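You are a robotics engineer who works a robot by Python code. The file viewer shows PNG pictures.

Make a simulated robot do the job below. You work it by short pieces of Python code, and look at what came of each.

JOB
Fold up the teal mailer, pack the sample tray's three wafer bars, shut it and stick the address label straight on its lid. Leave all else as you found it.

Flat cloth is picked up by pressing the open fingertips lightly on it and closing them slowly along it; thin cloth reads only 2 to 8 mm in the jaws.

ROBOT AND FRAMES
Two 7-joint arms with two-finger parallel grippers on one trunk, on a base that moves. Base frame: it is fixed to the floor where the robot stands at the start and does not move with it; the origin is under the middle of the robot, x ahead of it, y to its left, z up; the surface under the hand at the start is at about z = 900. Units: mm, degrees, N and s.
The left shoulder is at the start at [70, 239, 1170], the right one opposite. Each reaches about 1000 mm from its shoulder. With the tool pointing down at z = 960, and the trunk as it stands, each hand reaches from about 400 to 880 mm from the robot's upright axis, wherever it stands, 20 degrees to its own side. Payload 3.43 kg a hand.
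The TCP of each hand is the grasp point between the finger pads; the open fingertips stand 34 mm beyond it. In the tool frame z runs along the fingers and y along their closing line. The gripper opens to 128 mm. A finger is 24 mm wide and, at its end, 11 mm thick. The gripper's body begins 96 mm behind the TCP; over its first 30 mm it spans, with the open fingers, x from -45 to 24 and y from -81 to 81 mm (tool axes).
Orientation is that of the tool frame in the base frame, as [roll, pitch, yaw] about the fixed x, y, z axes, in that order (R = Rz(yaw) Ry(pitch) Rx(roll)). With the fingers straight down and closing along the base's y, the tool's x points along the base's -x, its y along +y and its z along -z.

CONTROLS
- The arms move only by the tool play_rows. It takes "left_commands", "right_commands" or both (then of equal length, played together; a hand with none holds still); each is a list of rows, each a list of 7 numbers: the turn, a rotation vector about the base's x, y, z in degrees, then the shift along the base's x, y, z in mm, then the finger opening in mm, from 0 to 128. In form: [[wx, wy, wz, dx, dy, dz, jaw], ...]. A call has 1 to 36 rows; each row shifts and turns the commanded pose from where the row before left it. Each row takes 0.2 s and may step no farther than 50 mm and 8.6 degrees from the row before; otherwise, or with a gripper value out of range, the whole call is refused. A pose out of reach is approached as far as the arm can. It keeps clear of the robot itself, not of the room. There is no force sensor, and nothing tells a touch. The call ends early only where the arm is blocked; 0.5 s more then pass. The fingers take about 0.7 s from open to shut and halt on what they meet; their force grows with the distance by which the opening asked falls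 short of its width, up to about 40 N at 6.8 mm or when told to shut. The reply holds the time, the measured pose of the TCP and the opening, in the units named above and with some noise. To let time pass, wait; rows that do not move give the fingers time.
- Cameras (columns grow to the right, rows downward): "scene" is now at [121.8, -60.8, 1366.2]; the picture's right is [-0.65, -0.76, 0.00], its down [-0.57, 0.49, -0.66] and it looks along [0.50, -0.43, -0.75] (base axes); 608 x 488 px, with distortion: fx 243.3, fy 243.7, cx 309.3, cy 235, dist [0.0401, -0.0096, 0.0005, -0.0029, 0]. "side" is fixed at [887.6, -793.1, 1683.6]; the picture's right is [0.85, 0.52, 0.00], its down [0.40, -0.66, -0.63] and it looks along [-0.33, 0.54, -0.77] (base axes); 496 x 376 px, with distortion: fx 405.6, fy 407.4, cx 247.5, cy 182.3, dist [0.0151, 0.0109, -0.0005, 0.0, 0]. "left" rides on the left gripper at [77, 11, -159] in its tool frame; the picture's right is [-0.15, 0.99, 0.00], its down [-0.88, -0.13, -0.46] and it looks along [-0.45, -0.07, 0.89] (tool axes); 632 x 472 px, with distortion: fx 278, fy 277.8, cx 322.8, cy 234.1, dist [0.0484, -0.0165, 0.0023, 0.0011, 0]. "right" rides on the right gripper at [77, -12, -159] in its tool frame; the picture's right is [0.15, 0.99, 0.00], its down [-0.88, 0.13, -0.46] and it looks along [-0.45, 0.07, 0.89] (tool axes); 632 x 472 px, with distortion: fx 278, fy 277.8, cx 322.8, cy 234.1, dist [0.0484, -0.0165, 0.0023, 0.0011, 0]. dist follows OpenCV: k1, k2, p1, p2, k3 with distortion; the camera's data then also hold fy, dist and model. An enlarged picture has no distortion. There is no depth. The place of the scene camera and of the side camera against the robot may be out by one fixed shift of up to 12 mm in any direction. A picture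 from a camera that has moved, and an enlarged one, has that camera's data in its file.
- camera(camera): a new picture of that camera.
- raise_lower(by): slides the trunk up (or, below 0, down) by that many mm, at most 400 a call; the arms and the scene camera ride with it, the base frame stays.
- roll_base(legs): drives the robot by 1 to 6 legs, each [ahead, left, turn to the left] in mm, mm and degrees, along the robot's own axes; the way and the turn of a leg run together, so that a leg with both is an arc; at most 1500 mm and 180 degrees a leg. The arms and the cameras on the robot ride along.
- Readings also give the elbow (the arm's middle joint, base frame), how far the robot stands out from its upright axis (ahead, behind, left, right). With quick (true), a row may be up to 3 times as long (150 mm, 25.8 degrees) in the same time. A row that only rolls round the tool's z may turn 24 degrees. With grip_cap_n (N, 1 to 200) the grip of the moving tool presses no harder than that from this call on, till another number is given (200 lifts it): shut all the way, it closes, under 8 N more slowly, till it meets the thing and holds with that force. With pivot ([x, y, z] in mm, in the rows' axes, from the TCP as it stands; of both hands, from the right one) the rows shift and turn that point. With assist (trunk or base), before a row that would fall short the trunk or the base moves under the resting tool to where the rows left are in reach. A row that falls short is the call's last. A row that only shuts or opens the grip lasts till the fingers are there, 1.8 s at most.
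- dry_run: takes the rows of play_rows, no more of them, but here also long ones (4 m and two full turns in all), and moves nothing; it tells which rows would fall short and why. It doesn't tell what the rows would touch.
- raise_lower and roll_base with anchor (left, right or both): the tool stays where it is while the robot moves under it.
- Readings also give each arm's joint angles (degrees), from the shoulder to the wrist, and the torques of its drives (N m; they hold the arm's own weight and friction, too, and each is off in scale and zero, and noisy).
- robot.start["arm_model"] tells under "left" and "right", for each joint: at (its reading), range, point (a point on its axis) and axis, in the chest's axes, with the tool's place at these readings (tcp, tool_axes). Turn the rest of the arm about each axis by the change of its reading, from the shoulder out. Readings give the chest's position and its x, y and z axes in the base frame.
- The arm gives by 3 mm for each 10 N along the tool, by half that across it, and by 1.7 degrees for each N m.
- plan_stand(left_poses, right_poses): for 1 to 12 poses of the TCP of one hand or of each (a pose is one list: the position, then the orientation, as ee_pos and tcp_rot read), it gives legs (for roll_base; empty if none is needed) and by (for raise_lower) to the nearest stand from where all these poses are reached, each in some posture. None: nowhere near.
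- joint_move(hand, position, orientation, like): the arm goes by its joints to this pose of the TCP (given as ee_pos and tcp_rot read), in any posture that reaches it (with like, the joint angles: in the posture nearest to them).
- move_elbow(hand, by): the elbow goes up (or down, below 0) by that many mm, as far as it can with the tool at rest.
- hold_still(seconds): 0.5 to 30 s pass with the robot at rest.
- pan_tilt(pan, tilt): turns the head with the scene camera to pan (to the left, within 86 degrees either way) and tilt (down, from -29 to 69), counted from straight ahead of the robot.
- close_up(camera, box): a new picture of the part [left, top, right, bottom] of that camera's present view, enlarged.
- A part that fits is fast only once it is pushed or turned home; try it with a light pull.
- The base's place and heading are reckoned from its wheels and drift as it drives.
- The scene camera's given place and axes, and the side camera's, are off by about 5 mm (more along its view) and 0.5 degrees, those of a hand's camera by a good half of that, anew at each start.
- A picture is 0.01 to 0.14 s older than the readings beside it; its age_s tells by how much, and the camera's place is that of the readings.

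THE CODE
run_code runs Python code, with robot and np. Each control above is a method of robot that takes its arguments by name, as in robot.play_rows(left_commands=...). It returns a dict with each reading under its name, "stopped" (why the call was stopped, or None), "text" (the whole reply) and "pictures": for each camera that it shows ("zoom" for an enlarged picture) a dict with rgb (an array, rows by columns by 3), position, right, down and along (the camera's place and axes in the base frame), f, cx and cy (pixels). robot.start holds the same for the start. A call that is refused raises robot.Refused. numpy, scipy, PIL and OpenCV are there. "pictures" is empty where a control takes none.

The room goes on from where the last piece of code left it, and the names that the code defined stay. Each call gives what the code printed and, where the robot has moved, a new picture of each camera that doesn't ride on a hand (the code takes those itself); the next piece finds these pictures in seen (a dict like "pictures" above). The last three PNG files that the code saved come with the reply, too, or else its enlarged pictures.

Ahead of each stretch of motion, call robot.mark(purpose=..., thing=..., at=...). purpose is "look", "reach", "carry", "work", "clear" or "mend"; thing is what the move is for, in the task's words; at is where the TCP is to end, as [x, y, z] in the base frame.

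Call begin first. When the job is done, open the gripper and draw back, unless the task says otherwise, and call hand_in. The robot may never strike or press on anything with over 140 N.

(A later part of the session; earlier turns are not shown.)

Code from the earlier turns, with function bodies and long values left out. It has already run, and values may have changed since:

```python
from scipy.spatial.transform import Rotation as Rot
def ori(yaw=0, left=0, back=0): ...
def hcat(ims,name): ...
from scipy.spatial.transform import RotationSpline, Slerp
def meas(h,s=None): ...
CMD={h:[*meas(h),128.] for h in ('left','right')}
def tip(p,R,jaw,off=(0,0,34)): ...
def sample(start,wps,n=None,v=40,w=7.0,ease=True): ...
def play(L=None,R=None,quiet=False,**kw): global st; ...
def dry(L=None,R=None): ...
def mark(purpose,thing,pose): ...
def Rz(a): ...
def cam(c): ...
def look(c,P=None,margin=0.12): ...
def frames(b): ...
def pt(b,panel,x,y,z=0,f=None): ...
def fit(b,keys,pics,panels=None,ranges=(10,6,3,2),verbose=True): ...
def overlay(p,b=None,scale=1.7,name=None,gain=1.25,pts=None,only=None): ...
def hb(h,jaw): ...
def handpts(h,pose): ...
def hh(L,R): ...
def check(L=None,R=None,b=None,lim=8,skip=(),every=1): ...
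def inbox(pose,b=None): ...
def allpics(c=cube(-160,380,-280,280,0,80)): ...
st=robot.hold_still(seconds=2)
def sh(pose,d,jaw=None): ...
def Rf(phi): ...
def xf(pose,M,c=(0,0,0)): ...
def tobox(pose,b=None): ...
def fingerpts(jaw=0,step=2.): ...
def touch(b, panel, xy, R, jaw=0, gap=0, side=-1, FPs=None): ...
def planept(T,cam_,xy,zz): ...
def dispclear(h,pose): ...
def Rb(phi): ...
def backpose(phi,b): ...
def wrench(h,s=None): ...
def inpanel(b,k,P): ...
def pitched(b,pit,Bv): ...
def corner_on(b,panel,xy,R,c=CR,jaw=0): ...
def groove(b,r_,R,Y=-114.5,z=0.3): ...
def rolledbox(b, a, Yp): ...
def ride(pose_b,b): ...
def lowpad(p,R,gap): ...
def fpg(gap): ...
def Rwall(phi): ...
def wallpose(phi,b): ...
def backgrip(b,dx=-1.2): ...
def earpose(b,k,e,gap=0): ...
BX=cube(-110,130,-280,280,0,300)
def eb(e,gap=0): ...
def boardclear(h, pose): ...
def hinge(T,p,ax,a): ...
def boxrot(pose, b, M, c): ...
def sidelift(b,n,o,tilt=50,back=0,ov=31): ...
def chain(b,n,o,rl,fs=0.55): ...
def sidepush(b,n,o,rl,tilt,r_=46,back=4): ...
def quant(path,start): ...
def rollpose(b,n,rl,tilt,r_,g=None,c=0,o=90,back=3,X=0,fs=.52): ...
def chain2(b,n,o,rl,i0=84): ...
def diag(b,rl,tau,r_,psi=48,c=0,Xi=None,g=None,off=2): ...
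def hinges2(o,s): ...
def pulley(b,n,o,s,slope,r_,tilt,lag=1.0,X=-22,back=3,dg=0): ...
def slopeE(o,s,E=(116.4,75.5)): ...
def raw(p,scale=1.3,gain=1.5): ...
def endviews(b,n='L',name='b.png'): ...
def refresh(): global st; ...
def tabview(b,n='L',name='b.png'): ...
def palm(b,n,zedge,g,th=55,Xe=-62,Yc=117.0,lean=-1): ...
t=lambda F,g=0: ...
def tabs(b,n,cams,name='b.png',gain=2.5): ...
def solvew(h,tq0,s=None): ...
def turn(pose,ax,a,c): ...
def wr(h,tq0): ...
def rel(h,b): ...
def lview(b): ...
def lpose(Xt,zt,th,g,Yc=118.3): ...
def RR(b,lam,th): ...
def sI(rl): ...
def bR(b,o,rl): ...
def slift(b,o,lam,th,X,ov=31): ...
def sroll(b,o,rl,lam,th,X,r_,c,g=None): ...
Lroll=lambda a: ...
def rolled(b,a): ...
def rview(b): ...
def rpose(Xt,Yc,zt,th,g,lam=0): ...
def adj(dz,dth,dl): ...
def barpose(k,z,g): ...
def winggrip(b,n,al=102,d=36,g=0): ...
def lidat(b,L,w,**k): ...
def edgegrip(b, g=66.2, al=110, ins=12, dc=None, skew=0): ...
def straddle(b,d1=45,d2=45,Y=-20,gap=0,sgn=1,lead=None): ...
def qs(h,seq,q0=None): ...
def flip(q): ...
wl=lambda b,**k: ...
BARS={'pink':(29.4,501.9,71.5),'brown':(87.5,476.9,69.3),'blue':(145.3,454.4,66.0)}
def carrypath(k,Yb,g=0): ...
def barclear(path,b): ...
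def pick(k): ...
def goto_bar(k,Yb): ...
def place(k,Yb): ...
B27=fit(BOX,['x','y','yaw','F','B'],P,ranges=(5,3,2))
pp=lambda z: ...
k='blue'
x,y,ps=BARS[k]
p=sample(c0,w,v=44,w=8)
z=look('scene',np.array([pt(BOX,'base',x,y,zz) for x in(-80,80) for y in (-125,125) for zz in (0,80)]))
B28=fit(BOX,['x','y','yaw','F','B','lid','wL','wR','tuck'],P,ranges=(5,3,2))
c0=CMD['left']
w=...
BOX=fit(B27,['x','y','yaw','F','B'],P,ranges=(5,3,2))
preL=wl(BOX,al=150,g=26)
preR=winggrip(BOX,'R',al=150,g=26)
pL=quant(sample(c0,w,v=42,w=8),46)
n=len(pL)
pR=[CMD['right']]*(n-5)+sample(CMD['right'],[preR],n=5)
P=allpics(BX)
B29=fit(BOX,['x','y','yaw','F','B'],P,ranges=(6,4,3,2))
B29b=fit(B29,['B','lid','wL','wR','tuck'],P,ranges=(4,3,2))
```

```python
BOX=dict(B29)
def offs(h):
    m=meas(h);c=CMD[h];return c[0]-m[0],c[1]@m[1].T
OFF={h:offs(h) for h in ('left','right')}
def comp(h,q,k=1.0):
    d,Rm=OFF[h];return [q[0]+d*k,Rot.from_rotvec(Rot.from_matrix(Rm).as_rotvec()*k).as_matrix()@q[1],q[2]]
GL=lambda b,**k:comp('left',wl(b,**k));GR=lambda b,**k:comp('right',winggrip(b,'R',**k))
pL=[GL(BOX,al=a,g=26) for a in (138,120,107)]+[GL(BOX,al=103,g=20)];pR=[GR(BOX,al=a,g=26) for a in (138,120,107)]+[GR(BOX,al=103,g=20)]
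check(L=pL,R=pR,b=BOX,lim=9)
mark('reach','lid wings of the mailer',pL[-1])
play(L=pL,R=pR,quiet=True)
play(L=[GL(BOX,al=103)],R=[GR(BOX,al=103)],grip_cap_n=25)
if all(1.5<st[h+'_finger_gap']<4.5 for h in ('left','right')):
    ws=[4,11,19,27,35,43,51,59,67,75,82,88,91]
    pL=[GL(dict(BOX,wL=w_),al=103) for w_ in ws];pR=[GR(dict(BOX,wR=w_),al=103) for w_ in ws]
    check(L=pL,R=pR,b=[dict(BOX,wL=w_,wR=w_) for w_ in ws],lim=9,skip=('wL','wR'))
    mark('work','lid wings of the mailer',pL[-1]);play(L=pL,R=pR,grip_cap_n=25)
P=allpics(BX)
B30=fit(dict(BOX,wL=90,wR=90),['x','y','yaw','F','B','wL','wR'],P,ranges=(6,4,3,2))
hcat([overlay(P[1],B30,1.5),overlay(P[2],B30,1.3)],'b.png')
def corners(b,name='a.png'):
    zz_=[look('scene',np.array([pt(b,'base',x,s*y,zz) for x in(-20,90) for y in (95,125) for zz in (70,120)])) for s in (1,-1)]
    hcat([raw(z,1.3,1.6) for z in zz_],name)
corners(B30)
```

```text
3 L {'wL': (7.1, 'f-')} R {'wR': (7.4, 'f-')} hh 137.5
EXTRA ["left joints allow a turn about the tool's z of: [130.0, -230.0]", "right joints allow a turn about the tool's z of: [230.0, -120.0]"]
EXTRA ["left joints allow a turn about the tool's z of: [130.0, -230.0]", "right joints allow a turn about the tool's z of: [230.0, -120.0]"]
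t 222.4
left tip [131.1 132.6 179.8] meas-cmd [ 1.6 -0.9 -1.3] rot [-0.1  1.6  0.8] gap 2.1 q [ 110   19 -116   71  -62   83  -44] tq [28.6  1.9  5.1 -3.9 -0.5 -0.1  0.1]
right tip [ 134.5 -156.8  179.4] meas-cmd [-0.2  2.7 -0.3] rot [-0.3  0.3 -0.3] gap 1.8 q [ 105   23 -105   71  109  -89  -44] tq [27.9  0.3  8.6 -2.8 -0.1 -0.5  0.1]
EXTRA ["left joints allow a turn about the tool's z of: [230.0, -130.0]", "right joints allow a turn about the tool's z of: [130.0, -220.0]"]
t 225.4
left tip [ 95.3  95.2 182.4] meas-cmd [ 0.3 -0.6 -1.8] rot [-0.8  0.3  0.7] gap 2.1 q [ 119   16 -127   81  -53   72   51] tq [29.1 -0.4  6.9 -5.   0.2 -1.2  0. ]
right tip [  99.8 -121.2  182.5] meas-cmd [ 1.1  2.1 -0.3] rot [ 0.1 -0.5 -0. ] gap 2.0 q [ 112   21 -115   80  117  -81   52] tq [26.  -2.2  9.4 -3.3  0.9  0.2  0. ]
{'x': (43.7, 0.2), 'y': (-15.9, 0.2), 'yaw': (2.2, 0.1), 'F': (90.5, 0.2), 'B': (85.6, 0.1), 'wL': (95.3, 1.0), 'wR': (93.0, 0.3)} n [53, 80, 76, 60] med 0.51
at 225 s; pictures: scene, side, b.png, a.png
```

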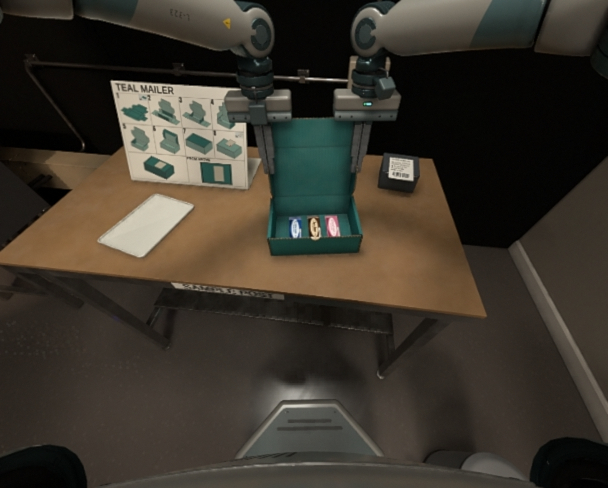

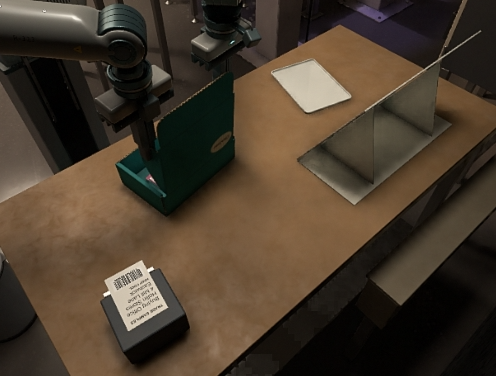

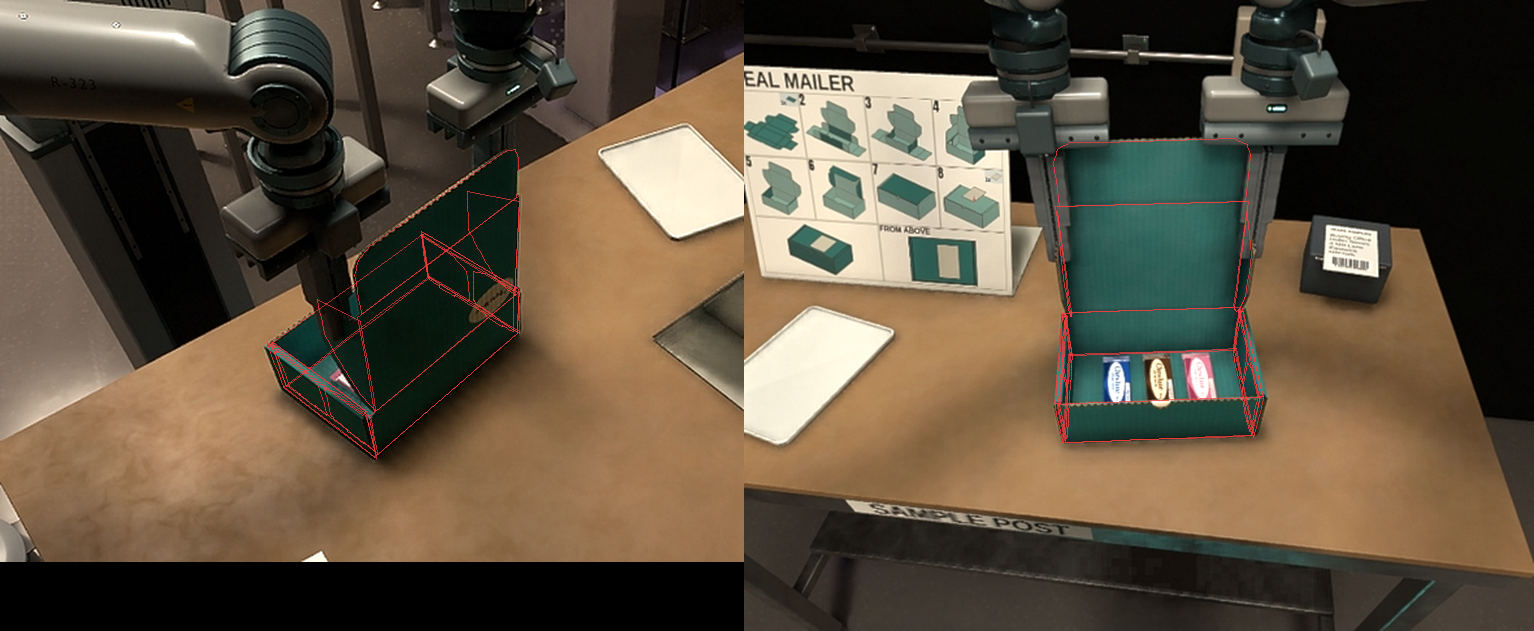

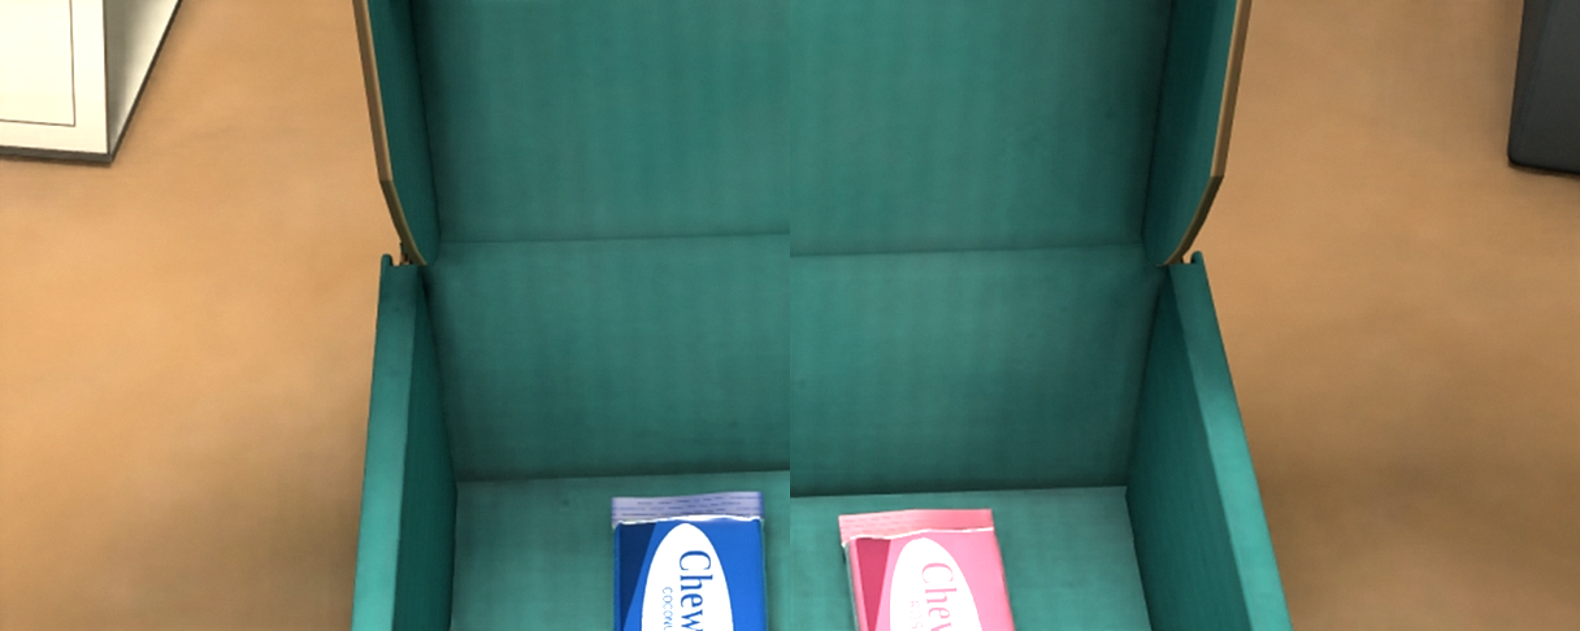

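```python
BOX=dict(B30,wL=91,wR=91)
def rideL(q,b0,b1,k='lid'):
    M=frames(b1)[k]@np.linalg.inv(frames(b0)[k]);return [M[:3,:3]@q[0]+M[:3,3],M[:3,:3]@q[1],q[2]]
Ls=[-2,1.5,6,11,17,23,29,35,40.5,45]
bs=[lidat(BOX,L_,91) for L_ in Ls];print([(round(b_['B'],1),round(b_['lid'],1)) for b_ in bs])
pL=[rideL(CMD['left'],BOX,b_) for b_ in bs];pR=[rideL(CMD['right'],BOX,b_) for b_ in bs]
check(L=pL,R=pR,b=bs,lim=9,skip=('wL','wR'));dry(L=pL,R=pR)
mark('work','lid of the mailer',pL[-1]);play(L=pL,R=pR,grip_cap_n=25)
P=allpics(BX)
B31=fit(bs[-1],['x','y','yaw','F','lid','pitch','z'],P,ranges=(8,6,4,3,2))
hcat([overlay(P[1],B31,1.5),overlay(P[2],B31,1.3)],'b.png')
z=look('side',np.array([pt(B31,'base',x,y,zz) for x in(-100,90) for y in (-125,125) for zz in (0,200)]))
hcat([overlay(z,B31,1.7,gain=2),overlay(P[3],B31,1.3)],'a.png')
```

```text
[(88.0, 0.0), (91.0, 0.5), (91.0, 5.0), (91.0, 10.0), (91.0, 16.0), (91.0, 22.0), (91.0, 28.0), (91.0, 34.0), (91.0, 39.5), (91.0, 44.0)]
every row is in reach
EXTRA ["left joints allow a turn about the tool's z of: [320.0, -90.0]", "right joints allow a turn about the tool's z of: [110.0, -310.0]"]
t 228.0
left tip [ 15.2  92.2 125.4] meas-cmd [-0.2 -0.5 -1.4] rot [-1.3 -0.7  0. ] gap 2.1 q [ 113   18 -128  137 -138   81  132] tq [21.9 -0.8  6.2  0.1 -1.1 -0.2  0. ]
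right tip [  21.9 -124.7  119.5] meas-cmd [ 0.7  1.7 -2.2] rot [ 0.2  0.1 -0.2] gap 2.0 q [ 112   27 -127  137   39  -76  124] tq [20.6 -1.8  8.  -1.3 -0.5  0.2 -0.1]
{'x': (46.3, 0.4), 'y': (-17.5, 0.2), 'yaw': (2.3, 0.1), 'F': (86.6, 0.3), 'lid': (45.6, 0.2), 'pitch': (-0.0, 0.2), 'z': (3.5, 0.2)} n [32, 78, 28, 29] med 0.29
at 228 s; pictures: scene, side, b.png, a.png
```

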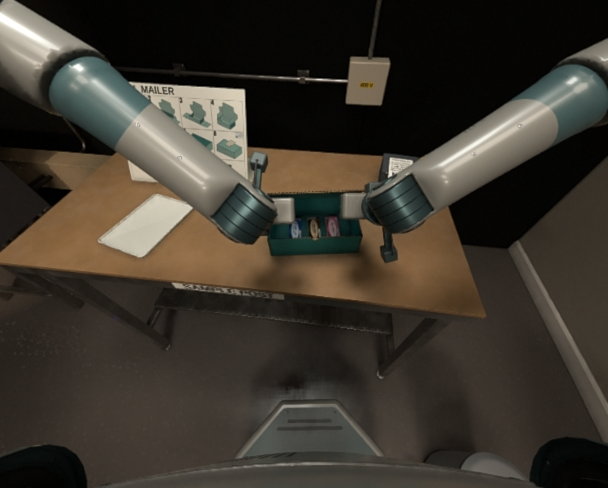

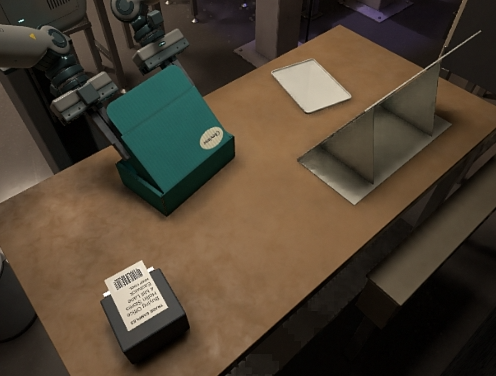

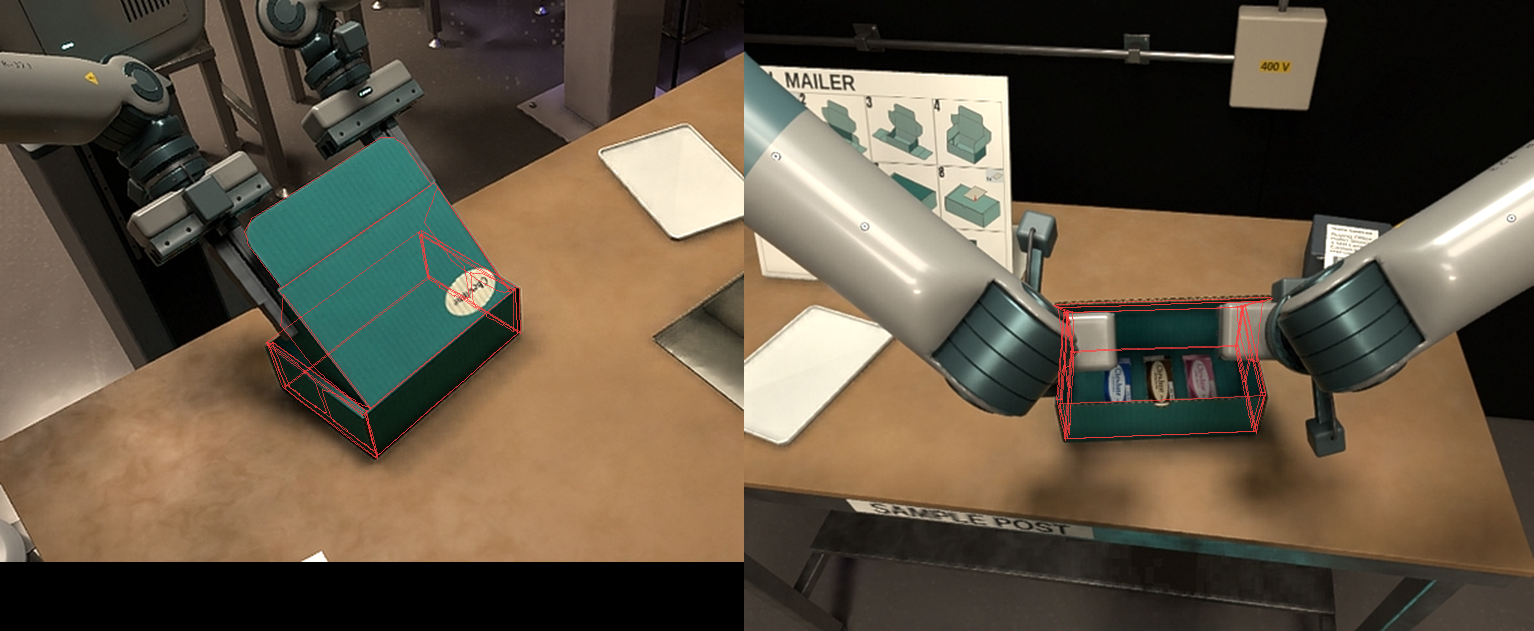

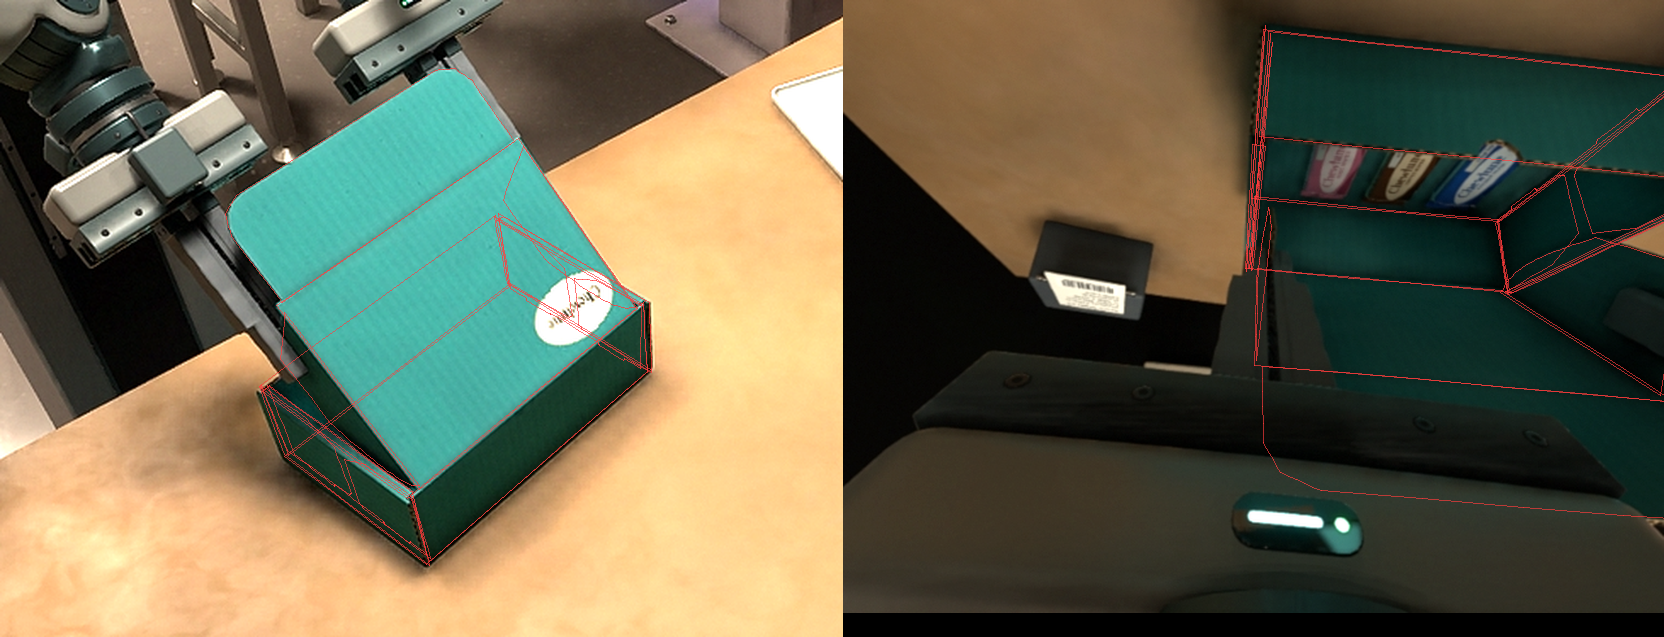

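```python
BOX=dict(B31,z=0,pitch=0);BL=dict(B31)
c0=CMD['left'];Tl=frames(BL)['lid']
def lidp(al,Y,d,b=None): return ((frames(b)['lid'] if b else Tl)@[151.4+al,Y,d,1])[:3]
m=meas('left');print(inpanel(BL,'lid',m[0]+34*m[1][:,2]).round(1));m=meas('right');print(inpanel(BL,'lid',m[0]+34*m[1][:,2]).round(1))
pre=edgegrip(BL,g=84,al=106+36*.577,ins=-22,dc=29,skew=-30)
sl=Slerp([0,1],Rot.from_matrix([c0[1],pre[1]]))
w=[[c0[0]-c0[1][:,2]*37,c0[1],16.],tip(lidp(146,140,34),sl(.2).as_matrix(),30),tip(lidp(146,165,31),sl(.6).as_matrix(),70),pre]
pL=quant([[c0[0],c0[1],16.]]*2+sample([c0[0],c0[1],16.],w,v=30,w=8),0)
print(len(pL),[round(q[2]) for q in pL]);check(L=pL,b=BL,lim=8);dry(L=pL+[edgegrip(BL,g=84,al=106,ins=14,dc=29,skew=-30)]);print(min(boardclear('left',q) for q in pL))
```

```text
[256.8 110.9  35.4]
[ 254.3 -106.1   41.2]
20 [16, 16, 16, 16, 21, 25, 30, 36, 43, 49, 56, 62, 68, 72, 72, 76, 76, 81, 81, 84]
0 L {'wL': (3.5, 'f+')} R {} hh 84.2
1 L {'wL': (3.5, 'f+')} R {} hh 84.2
2 L {'wL': (4.0, 'f+')} R {} hh 83.8
every row is in reach
263.4
at 228 s; pictures: scene, side
```

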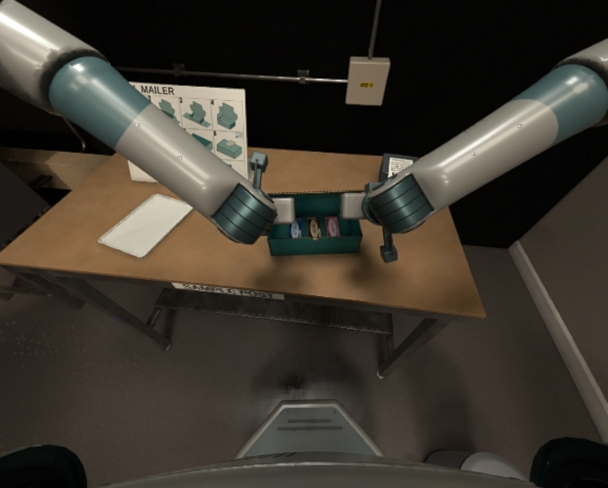

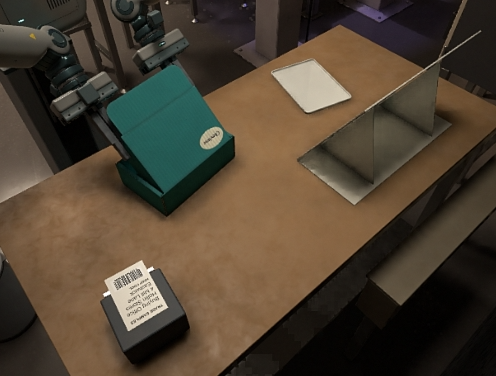

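```python
mark('reach','lid of the mailer',pL[-1]);play(L=pL,grip_cap_n=200)
P=allpics(BX)
B32=fit(dict(BL,z=1),['x','y','yaw','F','lid','z','roll','wL'],P,ranges=(8,6,4,3,2))
hcat([overlay(P[0],B32,1.3,gain=1.6),overlay(P[2],B32,1.3)],'b.png')
m=meas('left');print(inpanel(B32,'lid',m[0]+34*m[1][:,2]).round(1),(frames(B32)['lid'][:3,:3].T@m[1]).round(3));m=meas('right');print(inpanel(B32,'lid',m[0]+34*m[1][:,2]).round(1))
```

```text
EXTRA ["left joints allow a turn about the tool's z of: [360.0, -310.0]"]
t 233.8
left tip [  4.5 111.  142.3] meas-cmd [ 0.6 -1.4 -3.1] rot [-1.  -0.3  1.1] gap 84.1 q [  92   63 -117  124 -110   -2  135] tq [18.5  1.   7.2  1.7  0.1 -1.1  0. ]
right tip [  22.6 -122.5  121.9] meas-cmd [1.5 3.8 0.3] rot [-0.   0.3 -0. ] gap 2.0 q [ 112   27 -127  137   39  -76  124] tq [19.1 -1.9  6.4 -0.7 -0.3 -0.3  0.1]
{'x': (43.6, 0.2), 'y': (-17.0, 0.2), 'yaw': (2.6, 0.1), 'F': (90.3, 0.3), 'lid': (44.3, 0.2), 'z': (0.6, 0.2), 'roll': (-0.2, 0.1), 'wL': (89.6, 0.6)} n [49, 83, 56, 29] med 0.38
[275.  129.2  28.1] [[-0.86  0.03 -0.5 ]
 [ 0.5   0.02 -0.86]
 [-0.01 -1.   -0.03]]
[ 254.6 -104.9   37.8]
at 234 s; pictures: scene, side, b.png
```

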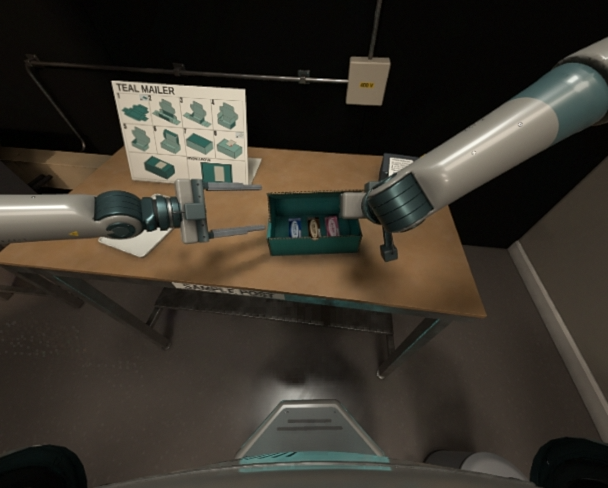

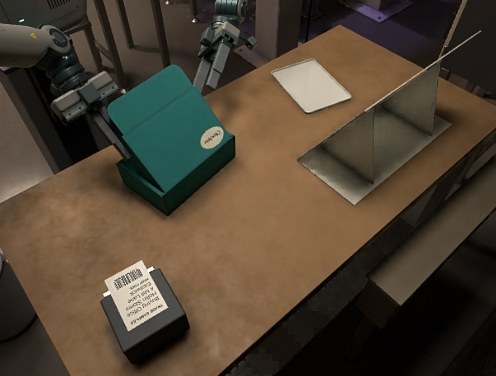

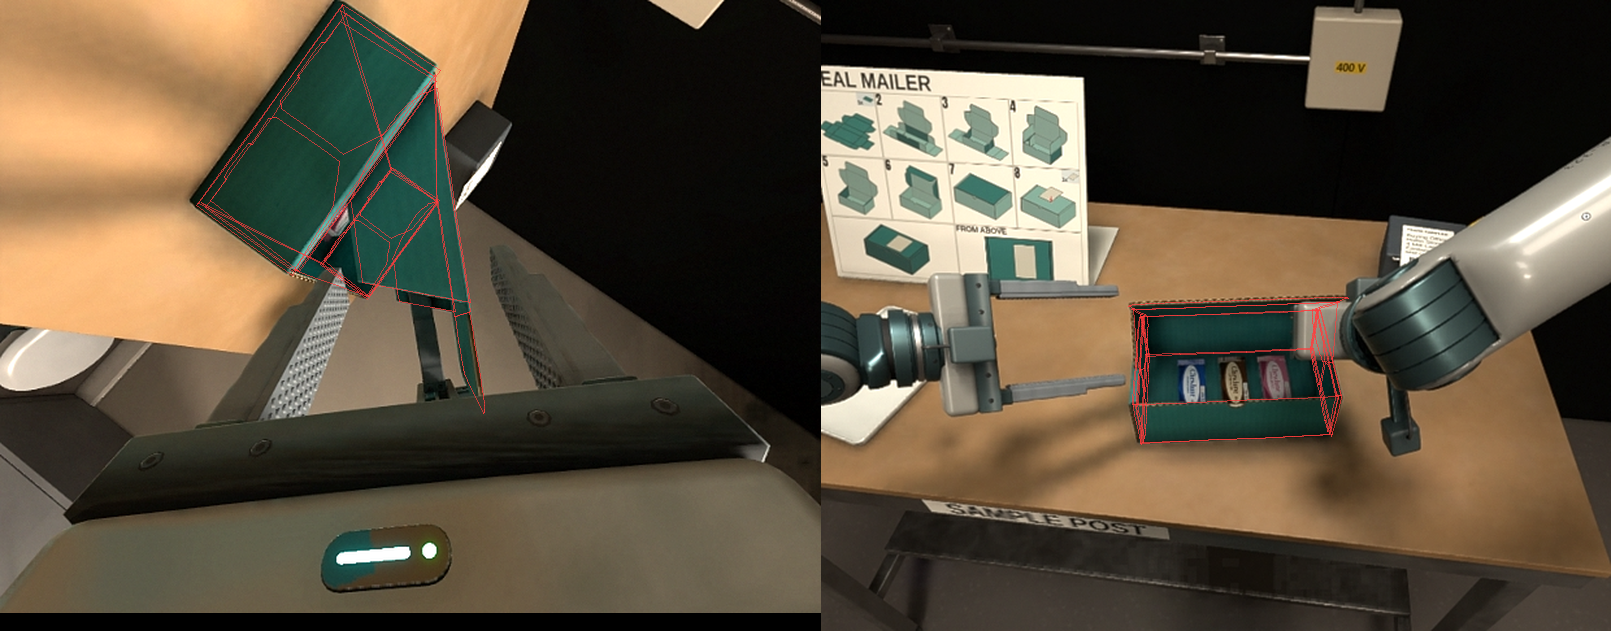

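```python
BOX=dict(B32,z=0,roll=0,wR=90);BL=dict(B32,wR=90)
OFF['left']=offs('left')
eg=lambda ins,g,dc:comp('left',edgegrip(BL,g=g,al=106+(14-ins)*.577,ins=ins,dc=dc,skew=-30))
pL=[eg(-10,84,29),eg(6,84,29),eg(14,82,30)]
check(L=[edgegrip(BL,g=82,al=106,ins=14,dc=30,skew=-30)],b=BL,lim=12);dry(L=pL)
mark('reach','lid of the mailer',pL[-1]);play(L=pL,quiet=True)
play(L=[eg(14,0,31.4)],grip_cap_n=18)
P=allpics(BX)
B33=fit(BL,['x','y','yaw','F','lid','z','roll','wL'],P,ranges=(6,4,3,2))
hcat([overlay(P[0],B33,1.3,gain=1.6),overlay(P[2],B33,1.3)],'b.png')
m=meas('left');print(inpanel(B33,'lid',m[0]+34*m[1][:,2]).round(1))
```

```text
0 L {'lid': (9.0, 'f+'), 'wL': (4.9, 'f-'), 'sL': (10.1, 'f-'), 'iL': (10.1, 'f-')} R {} hh 176.4
every row is in reach
EXTRA ["left joints allow a turn about the tool's z of: [360.0, -50.0]"]
EXTRA ["left joints allow a turn about the tool's z of: [360.0, -50.0]"]
t 236.5
left tip [ 16.5  77.4 129.9] meas-cmd [ 0.9 -1.8 -0.7] rot [-1.   0.2  1.2] gap 66.9 q [  80   59 -103  122 -107    6  132] tq [19.8  2.9  8.9  1.4  0.2 -1.5  0.1]
right tip [  22.7 -122.4  121.9] meas-cmd [1.6 4.  0.4] rot [0.  0.4 0.1] gap 2.0 q [ 112   27 -127  137   39  -76  124] tq [19.3 -0.9  6.6 -0.5 -0.2 -0.2  0.1]
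{'x': (44.1, 0.2), 'y': (-16.1, 0.2), 'yaw': (2.3, 0.1), 'F': (90.2, 0.2), 'lid': (44.5, 0.3), 'z': (1.0, 0.2), 'roll': (-0.1, 0.1), 'wL': (90.2, 0.9)} n [34, 82, 56, 26] med 0.34
[259.1  94.4  30.4]
at 236 s; pictures: scene, side, b.png
```

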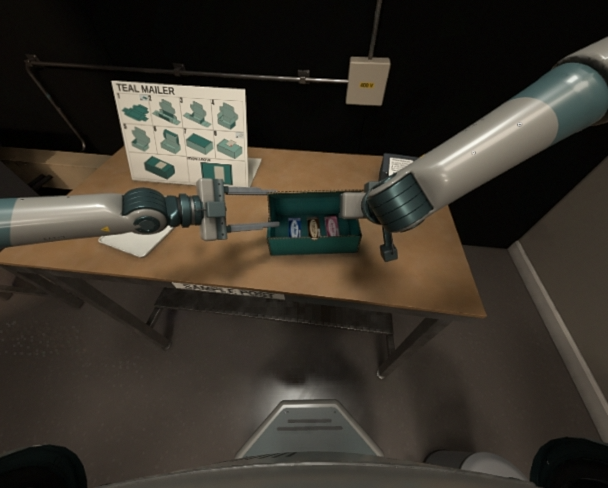

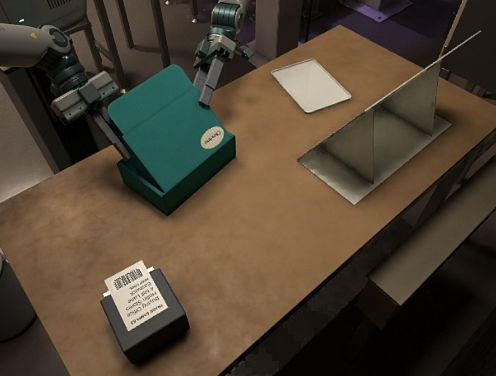

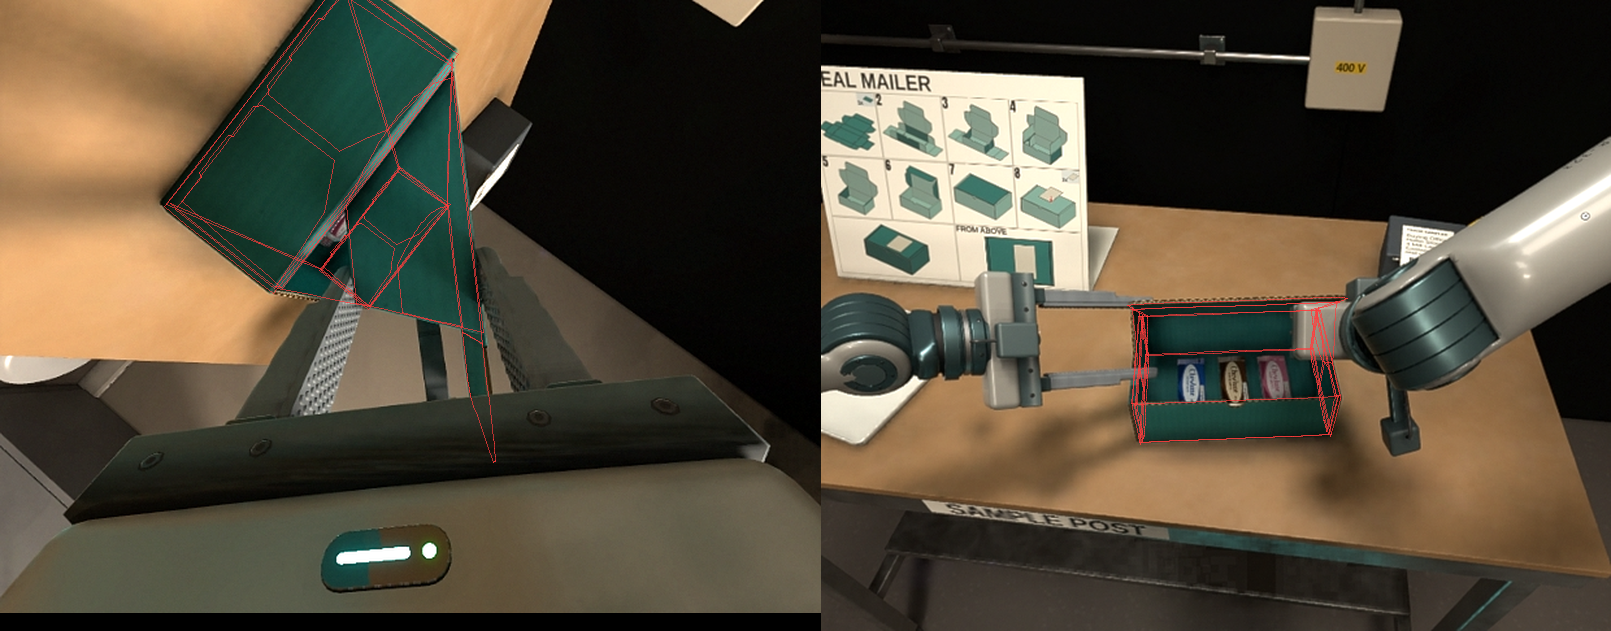

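```python
BL=dict(B33,wR=90,wL=90,z=0.5,roll=0);BOX=dict(BL)
def tuckpose(b,th,g,d2=42,Y=0,gap=0):
    R=Rz(b['yaw'])@ori(90,0,th);f=frames(b)['tuck'];no=-f[:3,2]
    Pp=(f@[299.7+d2,Y,-2.2-gap,1])[:3];lead=max(0,-9*(R[:,1]@no))
    return tip(Pp+lead*no,R,g,(0,g/2,34))
def thof(q,b): z=Rz(-b['yaw'])@q[1][:,2];return float(np.degrees(np.arctan2(z[0],-z[2])))
s105=straddle(dict(BL,tuck=105),45,42,Y=0,gap=0);print(thof(s105,BL),s105[2])
c0=CMD['right'];Tl=frames(BL)['lid']
pre=tuckpose(BL,-6,76,46,gap=8)
sl=Slerp([0,1],Rot.from_matrix([c0[1],pre[1]]))
w=[[c0[0]-c0[1][:,2]*38,c0[1],16.],tip(lidp(148,-135,22),sl(.2).as_matrix(),20),tip(lidp(160,-138,-28),sl(.5).as_matrix(),40),tip(lidp(170,-70,-46),sl(.85).as_matrix(),70),pre]
pR=quant([[c0[0],c0[1],16.]]*2+sample([c0[0],c0[1],16.],w,v=34,w=8),0)
print(len(pR),[round(q[2]) for q in pR]);check(R=pR,b=BL,lim=8)
TS=[(0,-6,76,46),(8,-6,76,46),(20,-6,76,45),(33,-6,76,44),(46,-6,76,43),(59,-5,76,42),(72,-3,76,42),(84,0,70,42),(94,3,63,42),(102,5,58,42)]
pT=[tuckpose(dict(BL,tuck=t_),th,g,d2) for t_,th,g,d2 in TS]+[s105]
check(R=pT,b=[dict(BL,tuck=k[0]) for k in TS]+[dict(BL,tuck=105)],lim=8)
dry(R=pR+pT)
```

```text
5.549577076854941 54.75936956132117
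20 [16, 16, 16, 16, 16, 16, 21, 25, 29, 34, 38, 43, 49, 54, 60, 65, 70, 70, 75, 75]
0 L {} R {'wR': (6.4, 'f-')} hh 175.8
1 L {} R {'wR': (6.4, 'f-')} hh 175.8
2 L {} R {'wR': (6.1, 'f-')} hh 180.3
7 L {} R {'tuck': (4.9, 'F+')} hh 203.4
8 L {} R {'tuck': (2.7, 'f+')} hh 204.0
9 L {} R {'tuck': (7.3, 'f+')} hh 205.5
18 L {} R {'tuck': (8.0, 'f+')} hh 123.9
19 L {} R {'tuck': (7.5, 'f+')} hh 113.8
0 L {} R {'tuck': (0.1, 'f+')} hh 109.4
1 L {} R {'tuck': (-0.5, 'f+')} hh 104.4
2 L {} R {'tuck': (-0.2, 'f+')} hh 97.4
3 L {} R {'tuck': (0.3, 'f+')} hh 90.9
4 L {} R {'tuck': (0.3, 'f+')} hh 86.9
5 L {} R {'tuck': (0.8, 'f+')} hh 85.5
6 L {} R {'tuck': (1.0, 'f+')} hh 85.5
7 L {} R {'lid': (6.5, 'f-'), 'tuck': (1.2, 'f+')} hh 84.6
8 L {} R {'lid': (3.5, 'f-'), 'tuck': (1.2, 'f+')} hh 83.0
9 L {} R {'lid': (2.1, 'f-'), 'tuck': (1.2, 'f+')} hh 81.3
10 L {} R {'lid': (0.4, 'f-'), 'tuck': (1.1, 'f+')} hh 80.8
every row is in reach
at 236 s; pictures: scene, side
```

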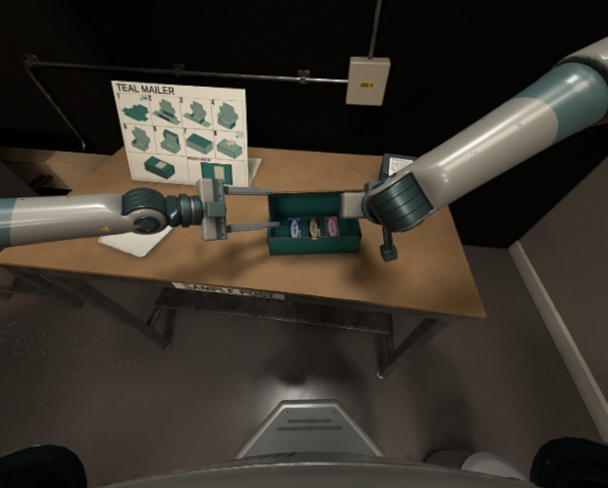

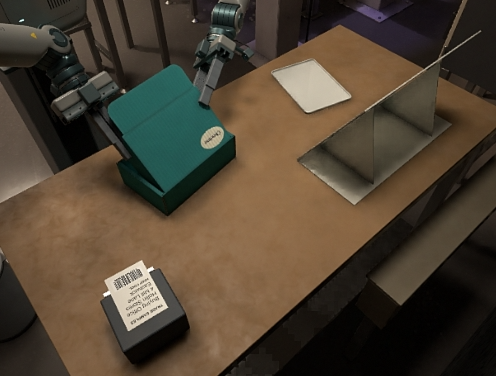

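```python
w=[[c0[0]-c0[1][:,2]*38,c0[1],16.],tip(lidp(147,-145,26),sl(.2).as_matrix(),20),tip(lidp(160,-146,-30),sl(.5).as_matrix(),40),tip(lidp(170,-70,-47),sl(.85).as_matrix(),70),pre]
pR=quant([[c0[0],c0[1],16.]]*2+sample([c0[0],c0[1],16.],w,v=36,w=8),0);pR[-1][2]=76. if abs(pR[-1][2]-76)>3.1 or pR[-1][2]==76 else pR[-1][2]
check(R=pR,b=BL,lim=7.4)
mark('reach','tuck flap of the mailer',pR[-1]);play(R=pR,grip_cap_n=200)
P=allpics(BX)
B34=fit(BL,['x','y','yaw','F','lid','z','roll','tuck'],P,ranges=(6,4,3,2))
hcat([overlay(P[0],B34,1.3,gain=1.6),overlay(P[1],B34,1.6)],'b.png')
m=meas('right');g_=st['right_finger_gap'];print(inpanel(B34,'tuck',m[0]+m[1]@[0,g_/2,34]).round(1),inpanel(B34,'tuck',m[0]+m[1]@[0,g_/2+9,34]).round(1))
```

```text
0 L {} R {'wR': (6.4, 'f-')} hh 175.8
1 L {} R {'wR': (6.4, 'f-')} hh 175.8
2 L {} R {'wR': (6.2, 'f-')} hh 180.3
EXTRA ["right joints allow a turn about the tool's z of: [220.0, -150.0]"]
t 241.9
left tip [ 16.6  77.9 130.2] meas-cmd [ 1.1 -1.3 -0.4] rot [-1.1  0.4  1.1] gap 66.8 q [  80   59 -103  122 -106    6  132] tq [19.1  3.5  7.9  2.1 -0.2 -1.1 -0.1]
right tip [ 29.  -15.4 215.4] meas-cmd [ 0.6  1.6 -3.8] rot [-0.4  0.4 -0.2] gap 75.0 q [ 116   12 -111   85  122  -81  -28] tq [24.8  1.8  8.6 -4.8  0.1 -0.4 -0. ]
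{'x': (43.0, 0.2), 'y': (-12.8, 0.3), 'yaw': (2.4, 0.1), 'F': (90.2, 0.3), 'lid': (44.3, 0.4), 'z': (-0.4, 0.2), 'roll': (0.3, 0.1), 'tuck': (-2.3, 1.3)} n [36, 77, 67, 19] med 0.4
[343.   -0.5 -12.7] [349.8  -0.5  -6.8]
at 242 s; pictures: scene, side, b.png
```

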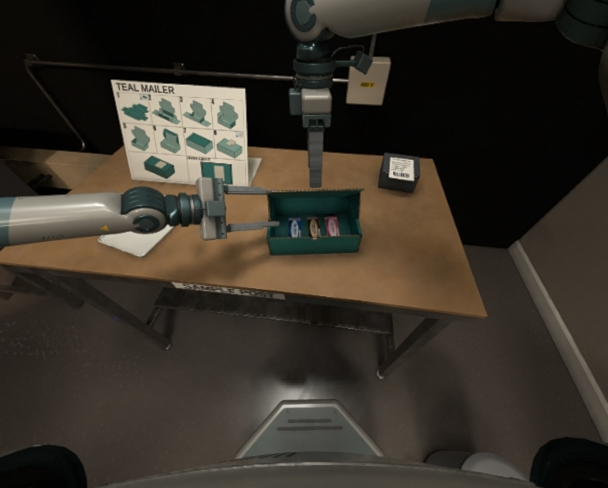

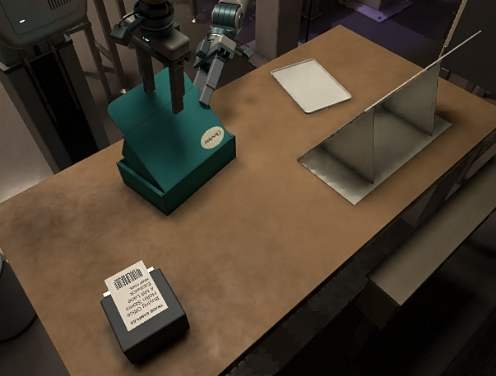

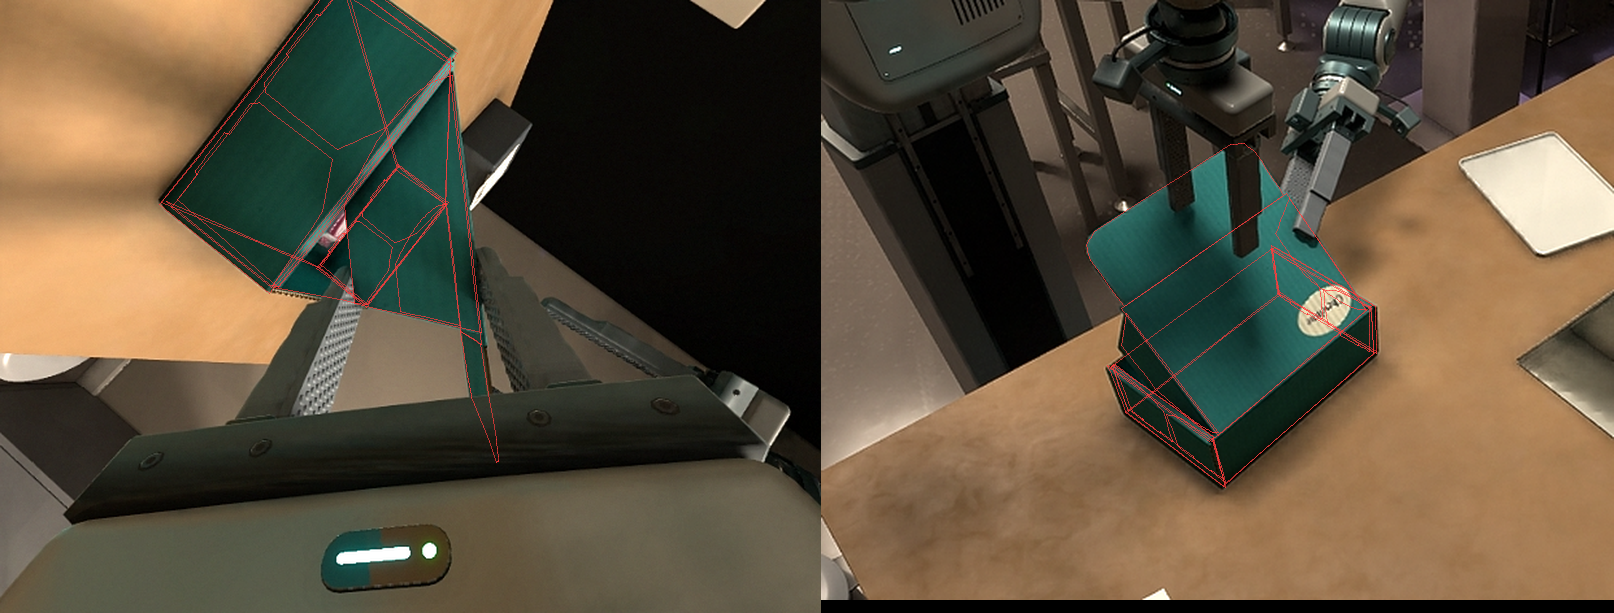

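```python
BL=dict(B34,tuck=0,z=0,roll=0.1,y=-14);BOX=dict(BL)
oR=np.array([-.6,-1.6,2.5])
s104=straddle(dict(BL,tuck=104),45,42,Y=0,gap=0)
TS=[(2,-6,75,46),(10,-6,75,46),(21,-6,75,45),(33,-6,75,44),(46,-6,75,43),(59,-5,75,42),(72,-3,75,42),(84,0,69,42),(93,3,63.5,42),(100,4.5,59,42)]
pT=[tuckpose(dict(BL,tuck=t_),th,g,d2) for t_,th,g,d2 in TS]+[s104]
pT=[[q[0]+oR,q[1],q[2]] for q in pT];print([round(q[2],1) for q in pT])
mark('work','tuck flap of the mailer',pT[-1]);play(L=[CMD['left']],R=pT,grip_cap_n=30)
P=allpics(BX)
B35=fit(dict(BL,tuck=102),['x','y','yaw','F','lid','z','pitch','tuck'],P,ranges=(8,6,4,3,2))
hcat([overlay(P[0],B35,1.3,gain=1.6),overlay(P[1],B35,1.6)],'b.png')
hcat([overlay(P[3],B35,1.3,gain=1.6),overlay(P[2],B35,1.3)],'a.png')
def pads(b):
    m=meas('right');g_=st['right_finger_gap'];print('near',inpanel(b,'tuck',m[0]+m[1]@[0,g_/2,34]).round(1),'far',inpanel(b,'lid',m[0]+m[1]@[0,-g_/2,34]).round(1))
pads(B35)
```

```text
[75.0, 75.0, 75.0, 75.0, 75.0, 75.0, 75.0, 69.0, 63.5, 59.0, 55.3]
EXTRA ["left joints allow a turn about the tool's z of: [360.0, -50.0]", "right joints allow a turn about the tool's z of: [210.0, -160.0]"]
t 244.6
left tip [ 18.8  81.3 128.3] meas-cmd [ 3.   2.  -2.4] rot [-1.1 -0.1  1.6] gap 66.3 q [  78   59 -101  122 -108    6  133] tq [21.4  3.7  9.   3.3  0.2 -2.1 -0. ]
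right tip [ 17.5 -14.3 150.6] meas-cmd [0.5 2.8 0.9] rot [-0.2  0.5  0. ] gap 56.2 q [ 115   14 -117  100  108  -66  -14] tq [22.   1.9  6.3 -3.5 -0.4 -0.3  0.2]
{'x': (48.0, 0.5), 'y': (-12.2, 0.2), 'yaw': (3.0, 0.1), 'F': (90.0, 0.3), 'lid': (43.6, 0.2), 'z': (0.1, 0.4), 'pitch': (-0.8, 0.3), 'tuck': (99.0, 0.3)} n [34, 51, 114, 36] med 0.36
near [342.3  -0.   -4. ] far [259.   -0.5  -1. ]
at 245 s; pictures: scene, side, b.png, a.png
```

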